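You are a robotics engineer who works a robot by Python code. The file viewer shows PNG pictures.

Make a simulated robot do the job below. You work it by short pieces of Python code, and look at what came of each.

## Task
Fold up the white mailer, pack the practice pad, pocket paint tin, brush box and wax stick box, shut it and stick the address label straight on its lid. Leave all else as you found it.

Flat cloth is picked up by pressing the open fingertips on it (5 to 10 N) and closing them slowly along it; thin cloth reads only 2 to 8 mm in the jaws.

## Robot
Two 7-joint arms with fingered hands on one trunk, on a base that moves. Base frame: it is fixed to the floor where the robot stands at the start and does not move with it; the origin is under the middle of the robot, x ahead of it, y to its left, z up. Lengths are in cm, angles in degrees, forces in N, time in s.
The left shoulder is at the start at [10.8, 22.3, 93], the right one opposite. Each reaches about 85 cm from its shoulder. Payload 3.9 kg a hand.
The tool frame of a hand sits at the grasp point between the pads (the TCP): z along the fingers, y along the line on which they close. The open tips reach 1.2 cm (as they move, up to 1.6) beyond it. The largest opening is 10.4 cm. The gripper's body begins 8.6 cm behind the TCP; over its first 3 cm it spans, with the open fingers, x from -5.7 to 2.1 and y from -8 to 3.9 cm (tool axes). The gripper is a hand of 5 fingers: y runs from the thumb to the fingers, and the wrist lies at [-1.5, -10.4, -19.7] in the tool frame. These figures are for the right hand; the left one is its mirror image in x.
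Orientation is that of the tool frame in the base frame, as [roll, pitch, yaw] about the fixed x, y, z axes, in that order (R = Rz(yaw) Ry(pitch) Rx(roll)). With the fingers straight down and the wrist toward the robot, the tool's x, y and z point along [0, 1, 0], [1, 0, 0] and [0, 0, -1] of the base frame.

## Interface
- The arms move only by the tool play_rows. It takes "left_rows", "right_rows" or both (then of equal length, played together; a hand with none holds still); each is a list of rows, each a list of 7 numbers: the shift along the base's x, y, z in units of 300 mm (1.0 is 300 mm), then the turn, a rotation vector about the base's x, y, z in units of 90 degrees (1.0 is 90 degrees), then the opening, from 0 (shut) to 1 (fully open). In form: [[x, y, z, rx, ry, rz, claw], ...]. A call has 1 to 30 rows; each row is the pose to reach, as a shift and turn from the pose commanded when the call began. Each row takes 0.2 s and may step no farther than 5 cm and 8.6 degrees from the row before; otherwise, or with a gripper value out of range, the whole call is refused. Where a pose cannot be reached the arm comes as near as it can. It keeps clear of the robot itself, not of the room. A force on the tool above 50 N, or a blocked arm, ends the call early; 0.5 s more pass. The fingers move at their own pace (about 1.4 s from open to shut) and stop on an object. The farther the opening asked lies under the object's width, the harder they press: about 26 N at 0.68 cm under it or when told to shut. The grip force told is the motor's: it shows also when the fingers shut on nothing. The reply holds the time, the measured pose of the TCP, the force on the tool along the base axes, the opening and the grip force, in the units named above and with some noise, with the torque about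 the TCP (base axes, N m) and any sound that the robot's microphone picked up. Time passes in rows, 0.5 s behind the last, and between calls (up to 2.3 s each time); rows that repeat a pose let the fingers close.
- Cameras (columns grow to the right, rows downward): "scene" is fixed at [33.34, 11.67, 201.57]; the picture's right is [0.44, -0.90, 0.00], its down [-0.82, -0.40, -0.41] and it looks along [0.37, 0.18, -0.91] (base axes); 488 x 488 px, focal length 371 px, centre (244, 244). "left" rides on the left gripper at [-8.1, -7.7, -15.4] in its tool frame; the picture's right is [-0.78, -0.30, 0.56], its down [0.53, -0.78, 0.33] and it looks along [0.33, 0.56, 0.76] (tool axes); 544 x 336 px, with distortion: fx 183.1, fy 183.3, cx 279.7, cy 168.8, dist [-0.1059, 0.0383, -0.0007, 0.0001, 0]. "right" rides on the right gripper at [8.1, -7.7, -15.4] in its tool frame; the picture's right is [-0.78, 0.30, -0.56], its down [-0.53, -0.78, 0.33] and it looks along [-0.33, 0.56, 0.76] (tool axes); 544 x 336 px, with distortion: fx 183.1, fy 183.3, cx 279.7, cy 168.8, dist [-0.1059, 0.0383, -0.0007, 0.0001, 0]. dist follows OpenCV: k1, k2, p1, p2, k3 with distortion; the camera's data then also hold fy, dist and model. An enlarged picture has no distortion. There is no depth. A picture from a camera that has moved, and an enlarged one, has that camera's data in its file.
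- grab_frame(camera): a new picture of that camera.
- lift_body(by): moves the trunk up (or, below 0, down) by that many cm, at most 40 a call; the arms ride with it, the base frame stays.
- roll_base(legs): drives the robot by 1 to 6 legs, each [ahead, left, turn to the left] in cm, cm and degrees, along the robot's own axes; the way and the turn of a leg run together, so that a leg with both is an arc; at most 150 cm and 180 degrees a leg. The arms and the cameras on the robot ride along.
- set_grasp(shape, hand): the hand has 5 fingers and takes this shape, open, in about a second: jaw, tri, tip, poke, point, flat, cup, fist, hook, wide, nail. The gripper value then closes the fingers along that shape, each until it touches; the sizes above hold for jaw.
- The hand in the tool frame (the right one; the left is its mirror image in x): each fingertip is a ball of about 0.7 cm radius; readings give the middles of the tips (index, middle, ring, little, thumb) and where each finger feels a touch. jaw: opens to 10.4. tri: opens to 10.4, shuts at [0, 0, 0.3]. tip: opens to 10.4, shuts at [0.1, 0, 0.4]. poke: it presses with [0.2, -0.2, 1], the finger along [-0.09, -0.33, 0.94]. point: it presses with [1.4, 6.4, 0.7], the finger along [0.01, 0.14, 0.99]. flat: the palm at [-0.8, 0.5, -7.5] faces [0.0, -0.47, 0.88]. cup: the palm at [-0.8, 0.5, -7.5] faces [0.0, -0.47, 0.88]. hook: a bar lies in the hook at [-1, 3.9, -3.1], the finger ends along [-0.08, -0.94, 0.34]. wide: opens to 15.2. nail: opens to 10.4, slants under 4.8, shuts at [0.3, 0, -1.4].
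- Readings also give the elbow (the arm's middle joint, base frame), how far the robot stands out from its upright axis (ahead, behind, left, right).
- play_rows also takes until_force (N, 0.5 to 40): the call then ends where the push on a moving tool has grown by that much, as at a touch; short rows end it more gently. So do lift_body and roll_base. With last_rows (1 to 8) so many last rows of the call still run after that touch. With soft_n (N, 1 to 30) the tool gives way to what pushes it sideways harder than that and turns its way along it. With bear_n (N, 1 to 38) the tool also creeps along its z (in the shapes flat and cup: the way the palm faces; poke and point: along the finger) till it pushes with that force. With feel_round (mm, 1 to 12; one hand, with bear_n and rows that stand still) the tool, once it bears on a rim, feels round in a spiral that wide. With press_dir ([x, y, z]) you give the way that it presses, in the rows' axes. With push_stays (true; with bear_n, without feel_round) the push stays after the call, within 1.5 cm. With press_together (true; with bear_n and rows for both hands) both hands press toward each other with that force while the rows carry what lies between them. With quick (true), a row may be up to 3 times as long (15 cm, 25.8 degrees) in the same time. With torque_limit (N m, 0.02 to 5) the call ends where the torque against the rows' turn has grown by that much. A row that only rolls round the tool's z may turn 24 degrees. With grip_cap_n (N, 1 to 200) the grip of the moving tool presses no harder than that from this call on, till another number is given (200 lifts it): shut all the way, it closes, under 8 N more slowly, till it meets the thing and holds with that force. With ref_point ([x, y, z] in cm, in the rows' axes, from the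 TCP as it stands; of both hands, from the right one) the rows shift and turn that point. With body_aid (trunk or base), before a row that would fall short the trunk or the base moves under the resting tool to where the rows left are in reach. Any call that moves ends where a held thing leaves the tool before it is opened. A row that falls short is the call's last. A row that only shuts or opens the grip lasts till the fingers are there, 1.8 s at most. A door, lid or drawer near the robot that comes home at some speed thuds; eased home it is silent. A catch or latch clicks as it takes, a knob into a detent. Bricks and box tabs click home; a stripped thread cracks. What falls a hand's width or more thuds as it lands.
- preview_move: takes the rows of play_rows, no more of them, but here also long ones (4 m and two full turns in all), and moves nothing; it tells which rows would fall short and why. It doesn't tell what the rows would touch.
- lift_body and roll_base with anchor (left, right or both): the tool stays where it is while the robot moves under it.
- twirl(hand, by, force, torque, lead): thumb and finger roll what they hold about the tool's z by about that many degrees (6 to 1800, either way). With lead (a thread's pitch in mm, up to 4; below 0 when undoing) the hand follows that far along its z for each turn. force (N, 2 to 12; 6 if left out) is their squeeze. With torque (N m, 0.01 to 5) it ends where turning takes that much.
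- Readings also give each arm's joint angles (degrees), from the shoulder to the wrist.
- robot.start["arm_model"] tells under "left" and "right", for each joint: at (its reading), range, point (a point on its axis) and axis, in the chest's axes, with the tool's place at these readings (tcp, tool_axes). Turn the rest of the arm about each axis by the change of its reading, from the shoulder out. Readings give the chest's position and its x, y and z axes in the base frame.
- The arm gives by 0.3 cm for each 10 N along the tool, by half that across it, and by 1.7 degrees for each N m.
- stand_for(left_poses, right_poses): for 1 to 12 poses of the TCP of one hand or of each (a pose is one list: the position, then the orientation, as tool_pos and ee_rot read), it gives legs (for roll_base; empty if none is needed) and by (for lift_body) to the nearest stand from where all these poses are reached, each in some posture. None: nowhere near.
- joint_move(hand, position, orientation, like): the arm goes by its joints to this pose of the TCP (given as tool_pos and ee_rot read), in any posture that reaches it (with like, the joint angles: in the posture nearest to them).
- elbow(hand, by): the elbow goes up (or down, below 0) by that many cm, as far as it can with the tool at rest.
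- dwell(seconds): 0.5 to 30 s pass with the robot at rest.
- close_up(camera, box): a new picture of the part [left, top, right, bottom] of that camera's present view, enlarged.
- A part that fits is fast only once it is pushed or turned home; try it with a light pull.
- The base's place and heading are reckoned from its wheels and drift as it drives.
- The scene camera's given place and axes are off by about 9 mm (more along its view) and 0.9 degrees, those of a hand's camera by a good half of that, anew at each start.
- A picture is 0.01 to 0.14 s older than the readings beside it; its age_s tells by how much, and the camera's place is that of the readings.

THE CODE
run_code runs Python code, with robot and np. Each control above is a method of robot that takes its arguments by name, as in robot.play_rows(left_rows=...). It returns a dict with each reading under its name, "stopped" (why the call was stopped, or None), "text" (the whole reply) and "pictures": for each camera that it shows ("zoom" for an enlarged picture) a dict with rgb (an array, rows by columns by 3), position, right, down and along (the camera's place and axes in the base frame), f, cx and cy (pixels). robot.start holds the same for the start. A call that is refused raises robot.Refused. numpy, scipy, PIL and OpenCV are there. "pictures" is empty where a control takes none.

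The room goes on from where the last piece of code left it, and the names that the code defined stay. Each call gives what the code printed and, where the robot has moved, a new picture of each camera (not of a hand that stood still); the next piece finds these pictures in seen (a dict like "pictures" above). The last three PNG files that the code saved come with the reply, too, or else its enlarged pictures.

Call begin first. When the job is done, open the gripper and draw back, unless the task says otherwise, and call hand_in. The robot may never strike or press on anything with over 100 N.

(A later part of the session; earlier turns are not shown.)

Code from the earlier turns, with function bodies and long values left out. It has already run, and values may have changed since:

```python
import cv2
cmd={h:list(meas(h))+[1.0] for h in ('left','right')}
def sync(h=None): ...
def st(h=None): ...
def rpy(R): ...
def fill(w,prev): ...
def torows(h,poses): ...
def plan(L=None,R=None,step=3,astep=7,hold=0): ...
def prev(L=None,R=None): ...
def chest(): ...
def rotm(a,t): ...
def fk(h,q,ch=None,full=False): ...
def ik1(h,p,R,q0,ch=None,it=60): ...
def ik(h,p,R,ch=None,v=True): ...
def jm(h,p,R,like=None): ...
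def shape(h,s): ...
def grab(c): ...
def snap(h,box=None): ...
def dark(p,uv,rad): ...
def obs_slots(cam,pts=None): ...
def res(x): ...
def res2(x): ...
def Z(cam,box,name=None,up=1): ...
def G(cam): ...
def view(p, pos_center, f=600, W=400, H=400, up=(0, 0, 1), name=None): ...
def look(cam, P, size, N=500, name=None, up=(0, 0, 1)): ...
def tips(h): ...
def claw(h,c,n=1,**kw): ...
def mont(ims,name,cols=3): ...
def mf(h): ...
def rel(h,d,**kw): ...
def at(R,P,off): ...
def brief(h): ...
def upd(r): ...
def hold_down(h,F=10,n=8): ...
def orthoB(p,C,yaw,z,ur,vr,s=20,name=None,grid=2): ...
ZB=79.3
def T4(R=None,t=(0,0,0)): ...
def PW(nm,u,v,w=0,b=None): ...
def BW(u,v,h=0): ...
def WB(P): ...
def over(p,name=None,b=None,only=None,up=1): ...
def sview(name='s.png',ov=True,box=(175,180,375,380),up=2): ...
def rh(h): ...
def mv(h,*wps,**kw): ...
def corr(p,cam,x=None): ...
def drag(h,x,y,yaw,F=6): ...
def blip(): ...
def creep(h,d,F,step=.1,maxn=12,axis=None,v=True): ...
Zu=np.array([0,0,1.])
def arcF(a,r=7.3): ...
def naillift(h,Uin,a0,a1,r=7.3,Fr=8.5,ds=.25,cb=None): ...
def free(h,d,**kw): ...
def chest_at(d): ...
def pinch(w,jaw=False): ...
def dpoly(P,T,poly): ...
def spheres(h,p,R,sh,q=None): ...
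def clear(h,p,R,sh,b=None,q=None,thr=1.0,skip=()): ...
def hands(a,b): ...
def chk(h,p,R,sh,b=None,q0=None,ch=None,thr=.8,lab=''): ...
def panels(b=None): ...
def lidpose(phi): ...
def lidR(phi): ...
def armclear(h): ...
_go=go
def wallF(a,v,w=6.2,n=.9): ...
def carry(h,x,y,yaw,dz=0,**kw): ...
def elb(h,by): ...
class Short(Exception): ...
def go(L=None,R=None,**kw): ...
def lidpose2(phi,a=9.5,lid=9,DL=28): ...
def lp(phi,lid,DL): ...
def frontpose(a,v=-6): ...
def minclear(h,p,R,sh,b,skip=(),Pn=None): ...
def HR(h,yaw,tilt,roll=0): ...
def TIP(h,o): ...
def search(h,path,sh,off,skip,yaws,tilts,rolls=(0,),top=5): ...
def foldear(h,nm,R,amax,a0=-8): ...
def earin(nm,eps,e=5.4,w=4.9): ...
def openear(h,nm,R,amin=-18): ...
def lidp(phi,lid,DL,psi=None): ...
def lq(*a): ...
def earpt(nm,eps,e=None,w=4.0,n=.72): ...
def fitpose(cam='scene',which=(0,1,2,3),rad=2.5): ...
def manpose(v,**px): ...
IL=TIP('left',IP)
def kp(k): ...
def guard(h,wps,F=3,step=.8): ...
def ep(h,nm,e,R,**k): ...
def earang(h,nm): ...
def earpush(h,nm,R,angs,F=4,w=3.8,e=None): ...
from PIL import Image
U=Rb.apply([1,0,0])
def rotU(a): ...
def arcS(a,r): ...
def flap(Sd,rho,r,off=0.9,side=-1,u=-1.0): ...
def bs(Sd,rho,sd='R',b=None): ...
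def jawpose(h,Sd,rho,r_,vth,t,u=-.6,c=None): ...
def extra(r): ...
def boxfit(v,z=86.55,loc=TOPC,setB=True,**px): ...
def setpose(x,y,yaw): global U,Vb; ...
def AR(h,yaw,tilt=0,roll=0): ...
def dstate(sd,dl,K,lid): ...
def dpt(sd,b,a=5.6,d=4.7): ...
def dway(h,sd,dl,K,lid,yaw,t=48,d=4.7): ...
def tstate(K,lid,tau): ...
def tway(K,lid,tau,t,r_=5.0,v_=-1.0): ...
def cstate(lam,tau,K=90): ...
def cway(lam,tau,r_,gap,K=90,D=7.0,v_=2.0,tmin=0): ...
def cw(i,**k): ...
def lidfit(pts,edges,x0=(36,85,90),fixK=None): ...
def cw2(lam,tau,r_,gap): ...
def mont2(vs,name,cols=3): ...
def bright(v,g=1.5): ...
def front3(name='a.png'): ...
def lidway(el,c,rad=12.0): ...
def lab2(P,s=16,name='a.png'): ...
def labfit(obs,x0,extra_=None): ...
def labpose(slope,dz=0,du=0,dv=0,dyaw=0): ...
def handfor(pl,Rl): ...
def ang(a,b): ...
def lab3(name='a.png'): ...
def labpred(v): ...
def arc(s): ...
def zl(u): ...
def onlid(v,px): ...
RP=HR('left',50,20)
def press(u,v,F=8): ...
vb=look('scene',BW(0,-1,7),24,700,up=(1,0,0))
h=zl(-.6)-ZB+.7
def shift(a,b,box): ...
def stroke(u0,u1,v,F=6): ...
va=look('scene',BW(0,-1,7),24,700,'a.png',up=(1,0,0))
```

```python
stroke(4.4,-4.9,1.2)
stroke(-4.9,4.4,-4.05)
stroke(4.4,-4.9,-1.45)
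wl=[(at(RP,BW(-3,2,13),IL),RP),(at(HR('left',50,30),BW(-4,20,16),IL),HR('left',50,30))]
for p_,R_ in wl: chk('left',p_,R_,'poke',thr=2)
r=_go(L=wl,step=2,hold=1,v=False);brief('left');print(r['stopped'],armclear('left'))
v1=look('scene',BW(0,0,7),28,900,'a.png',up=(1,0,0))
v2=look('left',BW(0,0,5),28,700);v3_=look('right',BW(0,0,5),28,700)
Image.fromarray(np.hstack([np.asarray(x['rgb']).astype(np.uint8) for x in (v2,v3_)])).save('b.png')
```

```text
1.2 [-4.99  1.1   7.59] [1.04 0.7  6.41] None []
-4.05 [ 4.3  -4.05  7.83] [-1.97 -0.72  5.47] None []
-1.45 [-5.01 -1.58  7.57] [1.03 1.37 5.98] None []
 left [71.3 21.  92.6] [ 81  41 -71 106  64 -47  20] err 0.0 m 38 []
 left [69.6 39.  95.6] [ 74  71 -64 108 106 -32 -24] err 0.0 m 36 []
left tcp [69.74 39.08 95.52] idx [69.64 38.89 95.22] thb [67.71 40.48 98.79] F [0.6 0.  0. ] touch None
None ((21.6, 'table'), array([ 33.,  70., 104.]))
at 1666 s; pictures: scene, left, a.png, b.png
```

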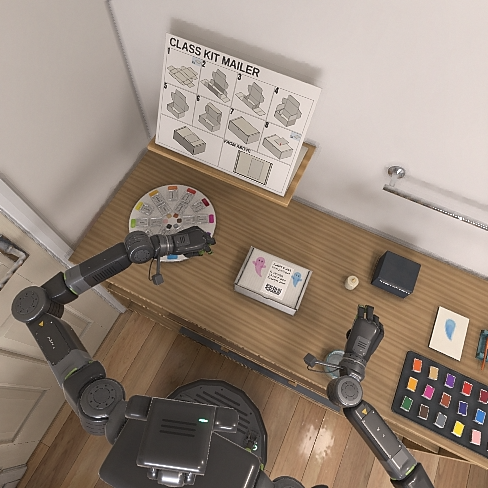

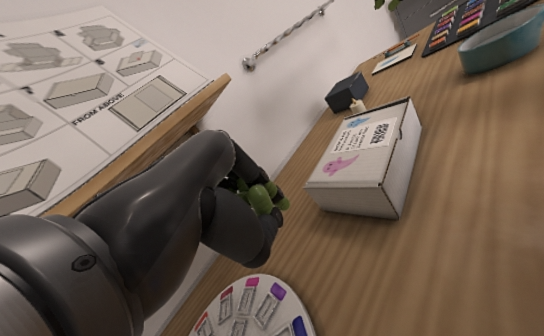

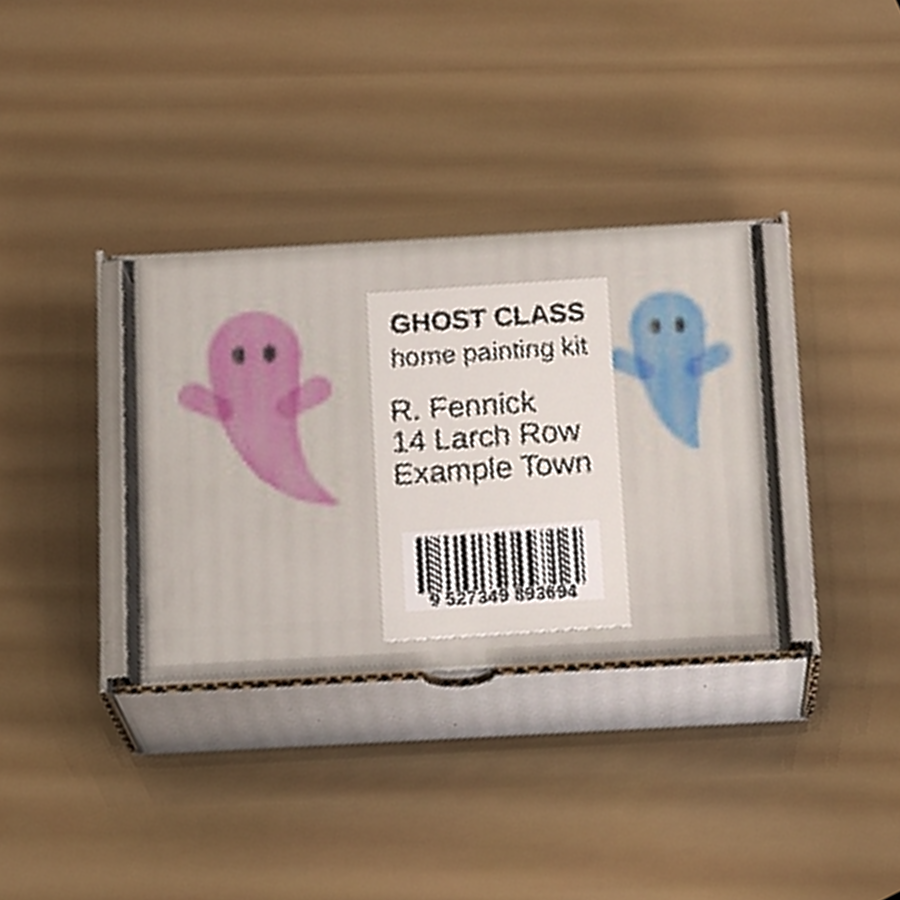

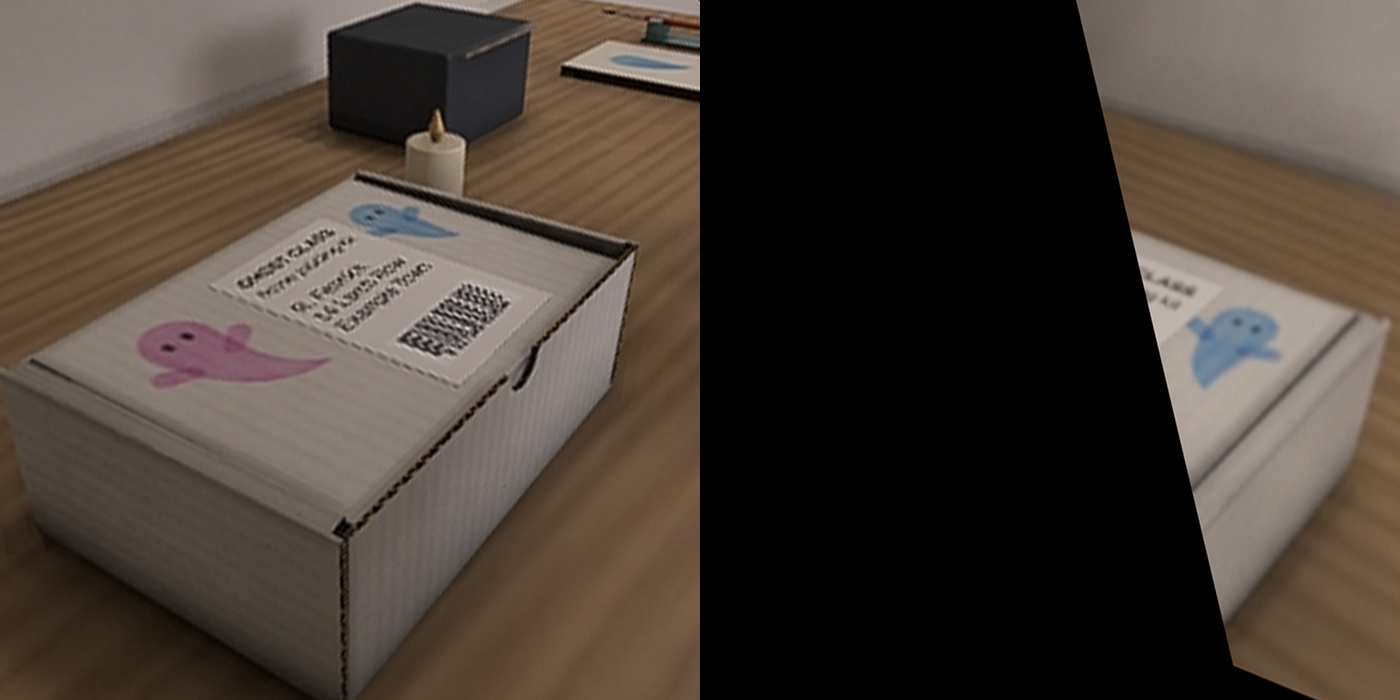

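```python
r=_go(L=[(cmd['left'][0]+np.array([-4,4,5]),None,None)],step=2,hold=1,v=False);print(r['stopped'])
shape('left','jaw');shape('right','jaw');sync()
r=_go(L=[(None,None,1.0)],R=[(None,None,1.0)],hold=3,v=False,grip_cap_n=200)
r=robot.dwell(seconds=10);upd(r);print(extra(r));st('left');st('right')
s0=np.asarray(robot.start['pictures']['scene']['rgb']).astype(np.uint8);s1=np.asarray(G('scene')['rgb']).astype(np.uint8)
Image.fromarray(cv2.resize(np.hstack([s0,s1]),None,fx=1.6,fy=1.6,interpolation=cv2.INTER_CUBIC)).save('a.png')
v1=look('scene',BW(0,0,7),28,900,'b.png',up=(1,0,0))
A=[onlid(v1,px) for px in ((367,294),(607,278),(384,642),(632,626))];print(np.round(A,2),ang(A[2],A[0]),ang(A[3],A[1]))
```

```text
None
left jaw [[-0.58, 5.24, 0.46], [1.2, 5.59, 0.38], [2.7, 5.25, 0.2], [4.29, 4.81, -1.47], [-0.18, -5.64, 0.13]] 9.41 None
right jaw [[0.52, 5.45, 0.36], [-1.08, 5.74, 0.47], [-2.81, 5.07, 0.13], [-4.46, 4.6, -1.37], [-0.07, -5.91, 0.19]] 9.83 None
[]
left p [65.69, 42.85, 100.51] r [149.9, 0.1, 42.0] F [0.2, 0.3, 0.4] w 10.31 g 0.0 j [72, 80, -54, 113, 115, -38, -26]
right p [70.04, -7.85, 100.8] r [130.1, 0.1, 89.9] F [0.0, 0.1, 0.0] w 10.31 g 0.0 j [74, 72, -70, 135, -2, -62, 84]
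[[ 5.33  2.43  7.11]
 [ 5.42 -5.15  7.11]
 [-6.06  2.25  6.82]
 [-5.96 -5.36  6.82]] 0.9150500556066062 1.0524293868167447
at 1681 s; pictures: scene, right, left, a.png, b.png
```

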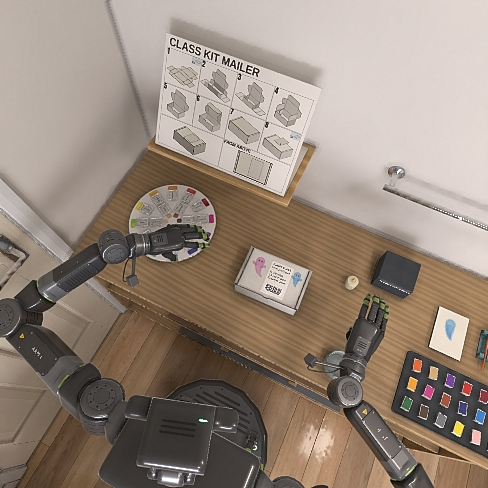

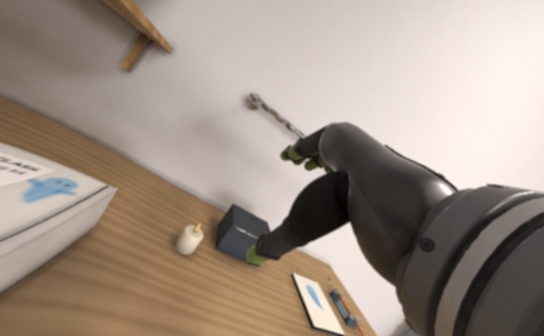

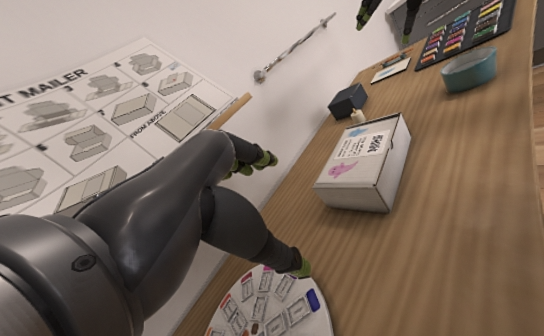

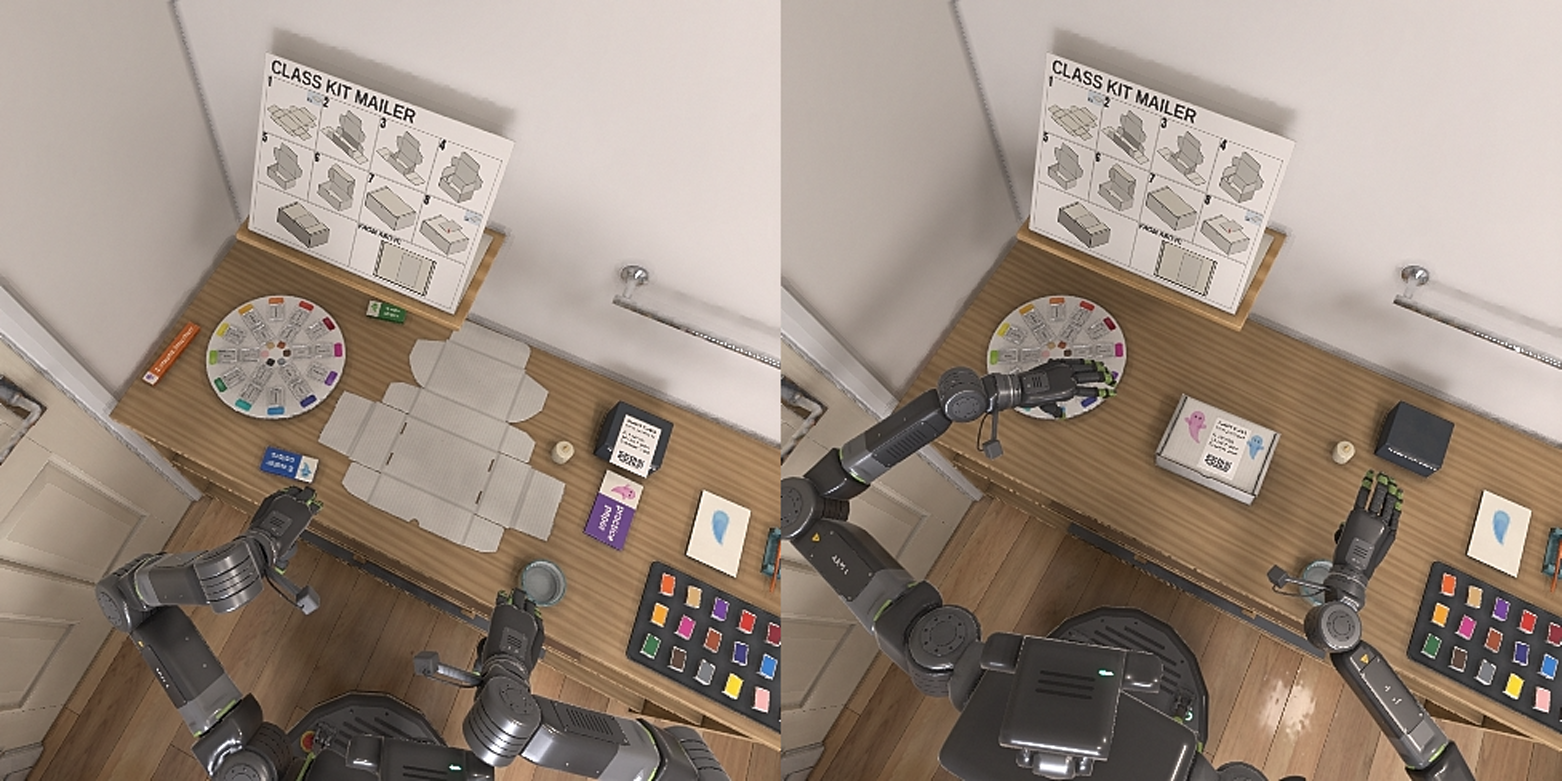

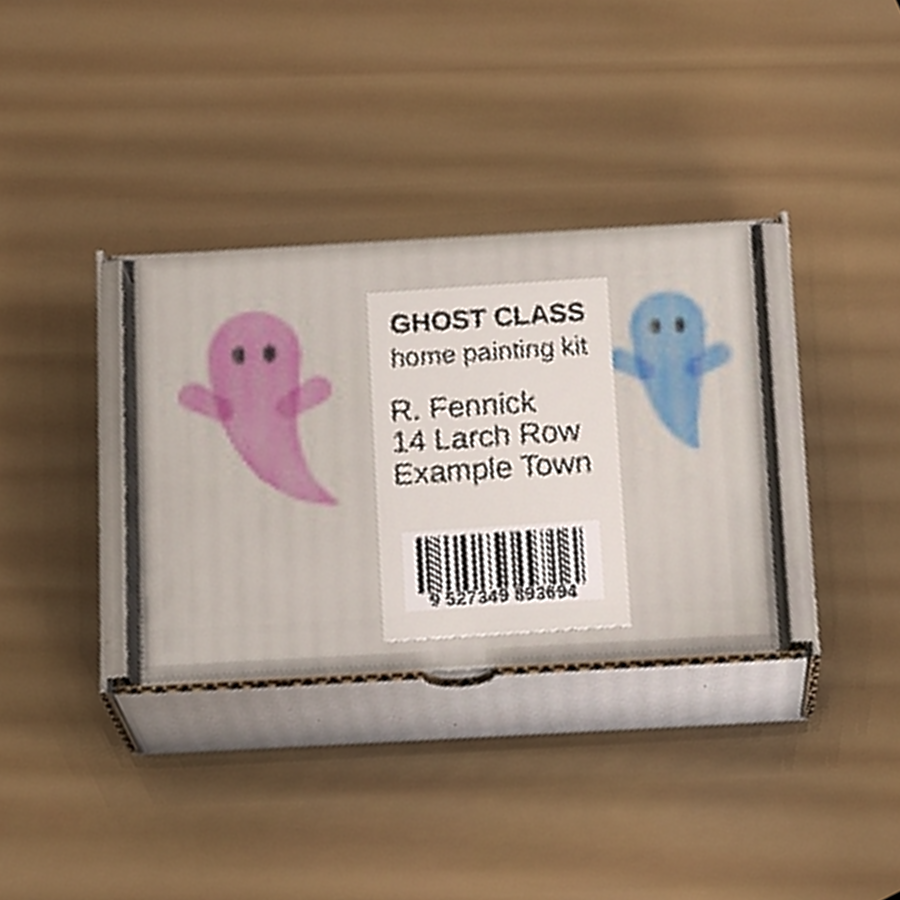

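```python
a=look('scene',(37.6,-25.5,0),45,600,up=(1,0,0));c=look('left',(58.4,-9.9,83),16,600)
Image.fromarray(np.hstack([np.asarray(x['rgb']).astype(np.uint8) for x in (a,c)])).save('a.png')
d=np.abs(cv2.GaussianBlur(s0,(3,3),0).astype(int)-cv2.GaussianBlur(s1,(3,3),0).astype(int)).max(2)
Image.fromarray(cv2.resize(np.clip(d*4,0,255).astype(np.uint8),None,fx=1.6,fy=1.6)).save('b.png')
```

```text
at 1681 s; pictures: a.png, b.png
```

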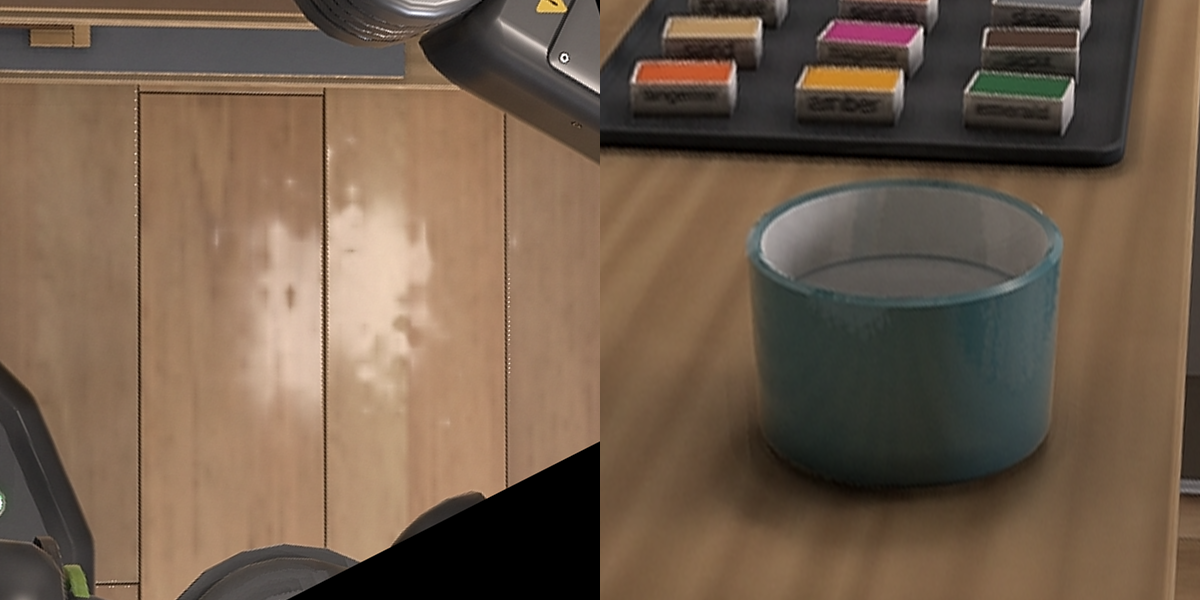

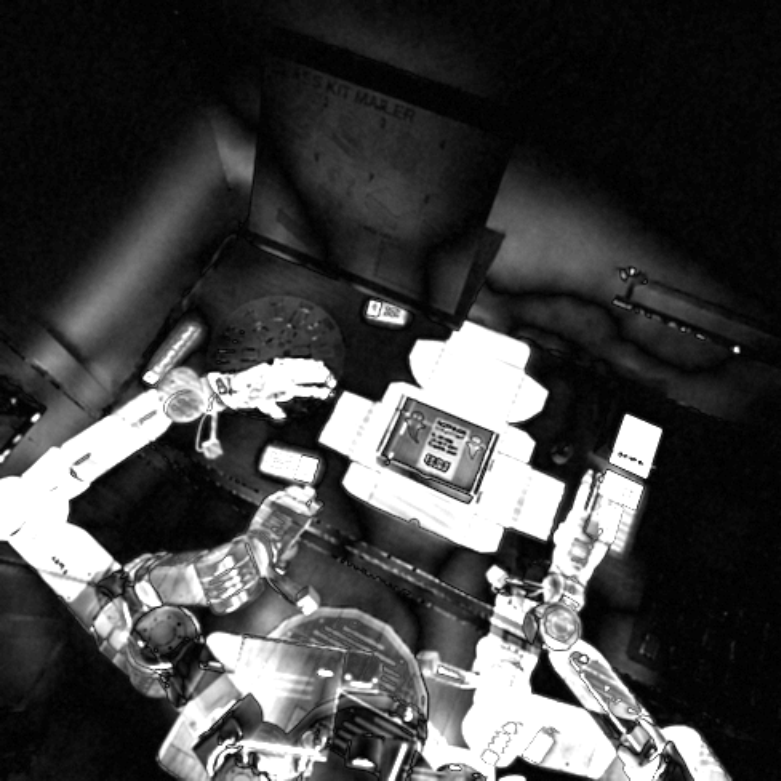

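Request:
hand_in()

```text
Handed in.
```

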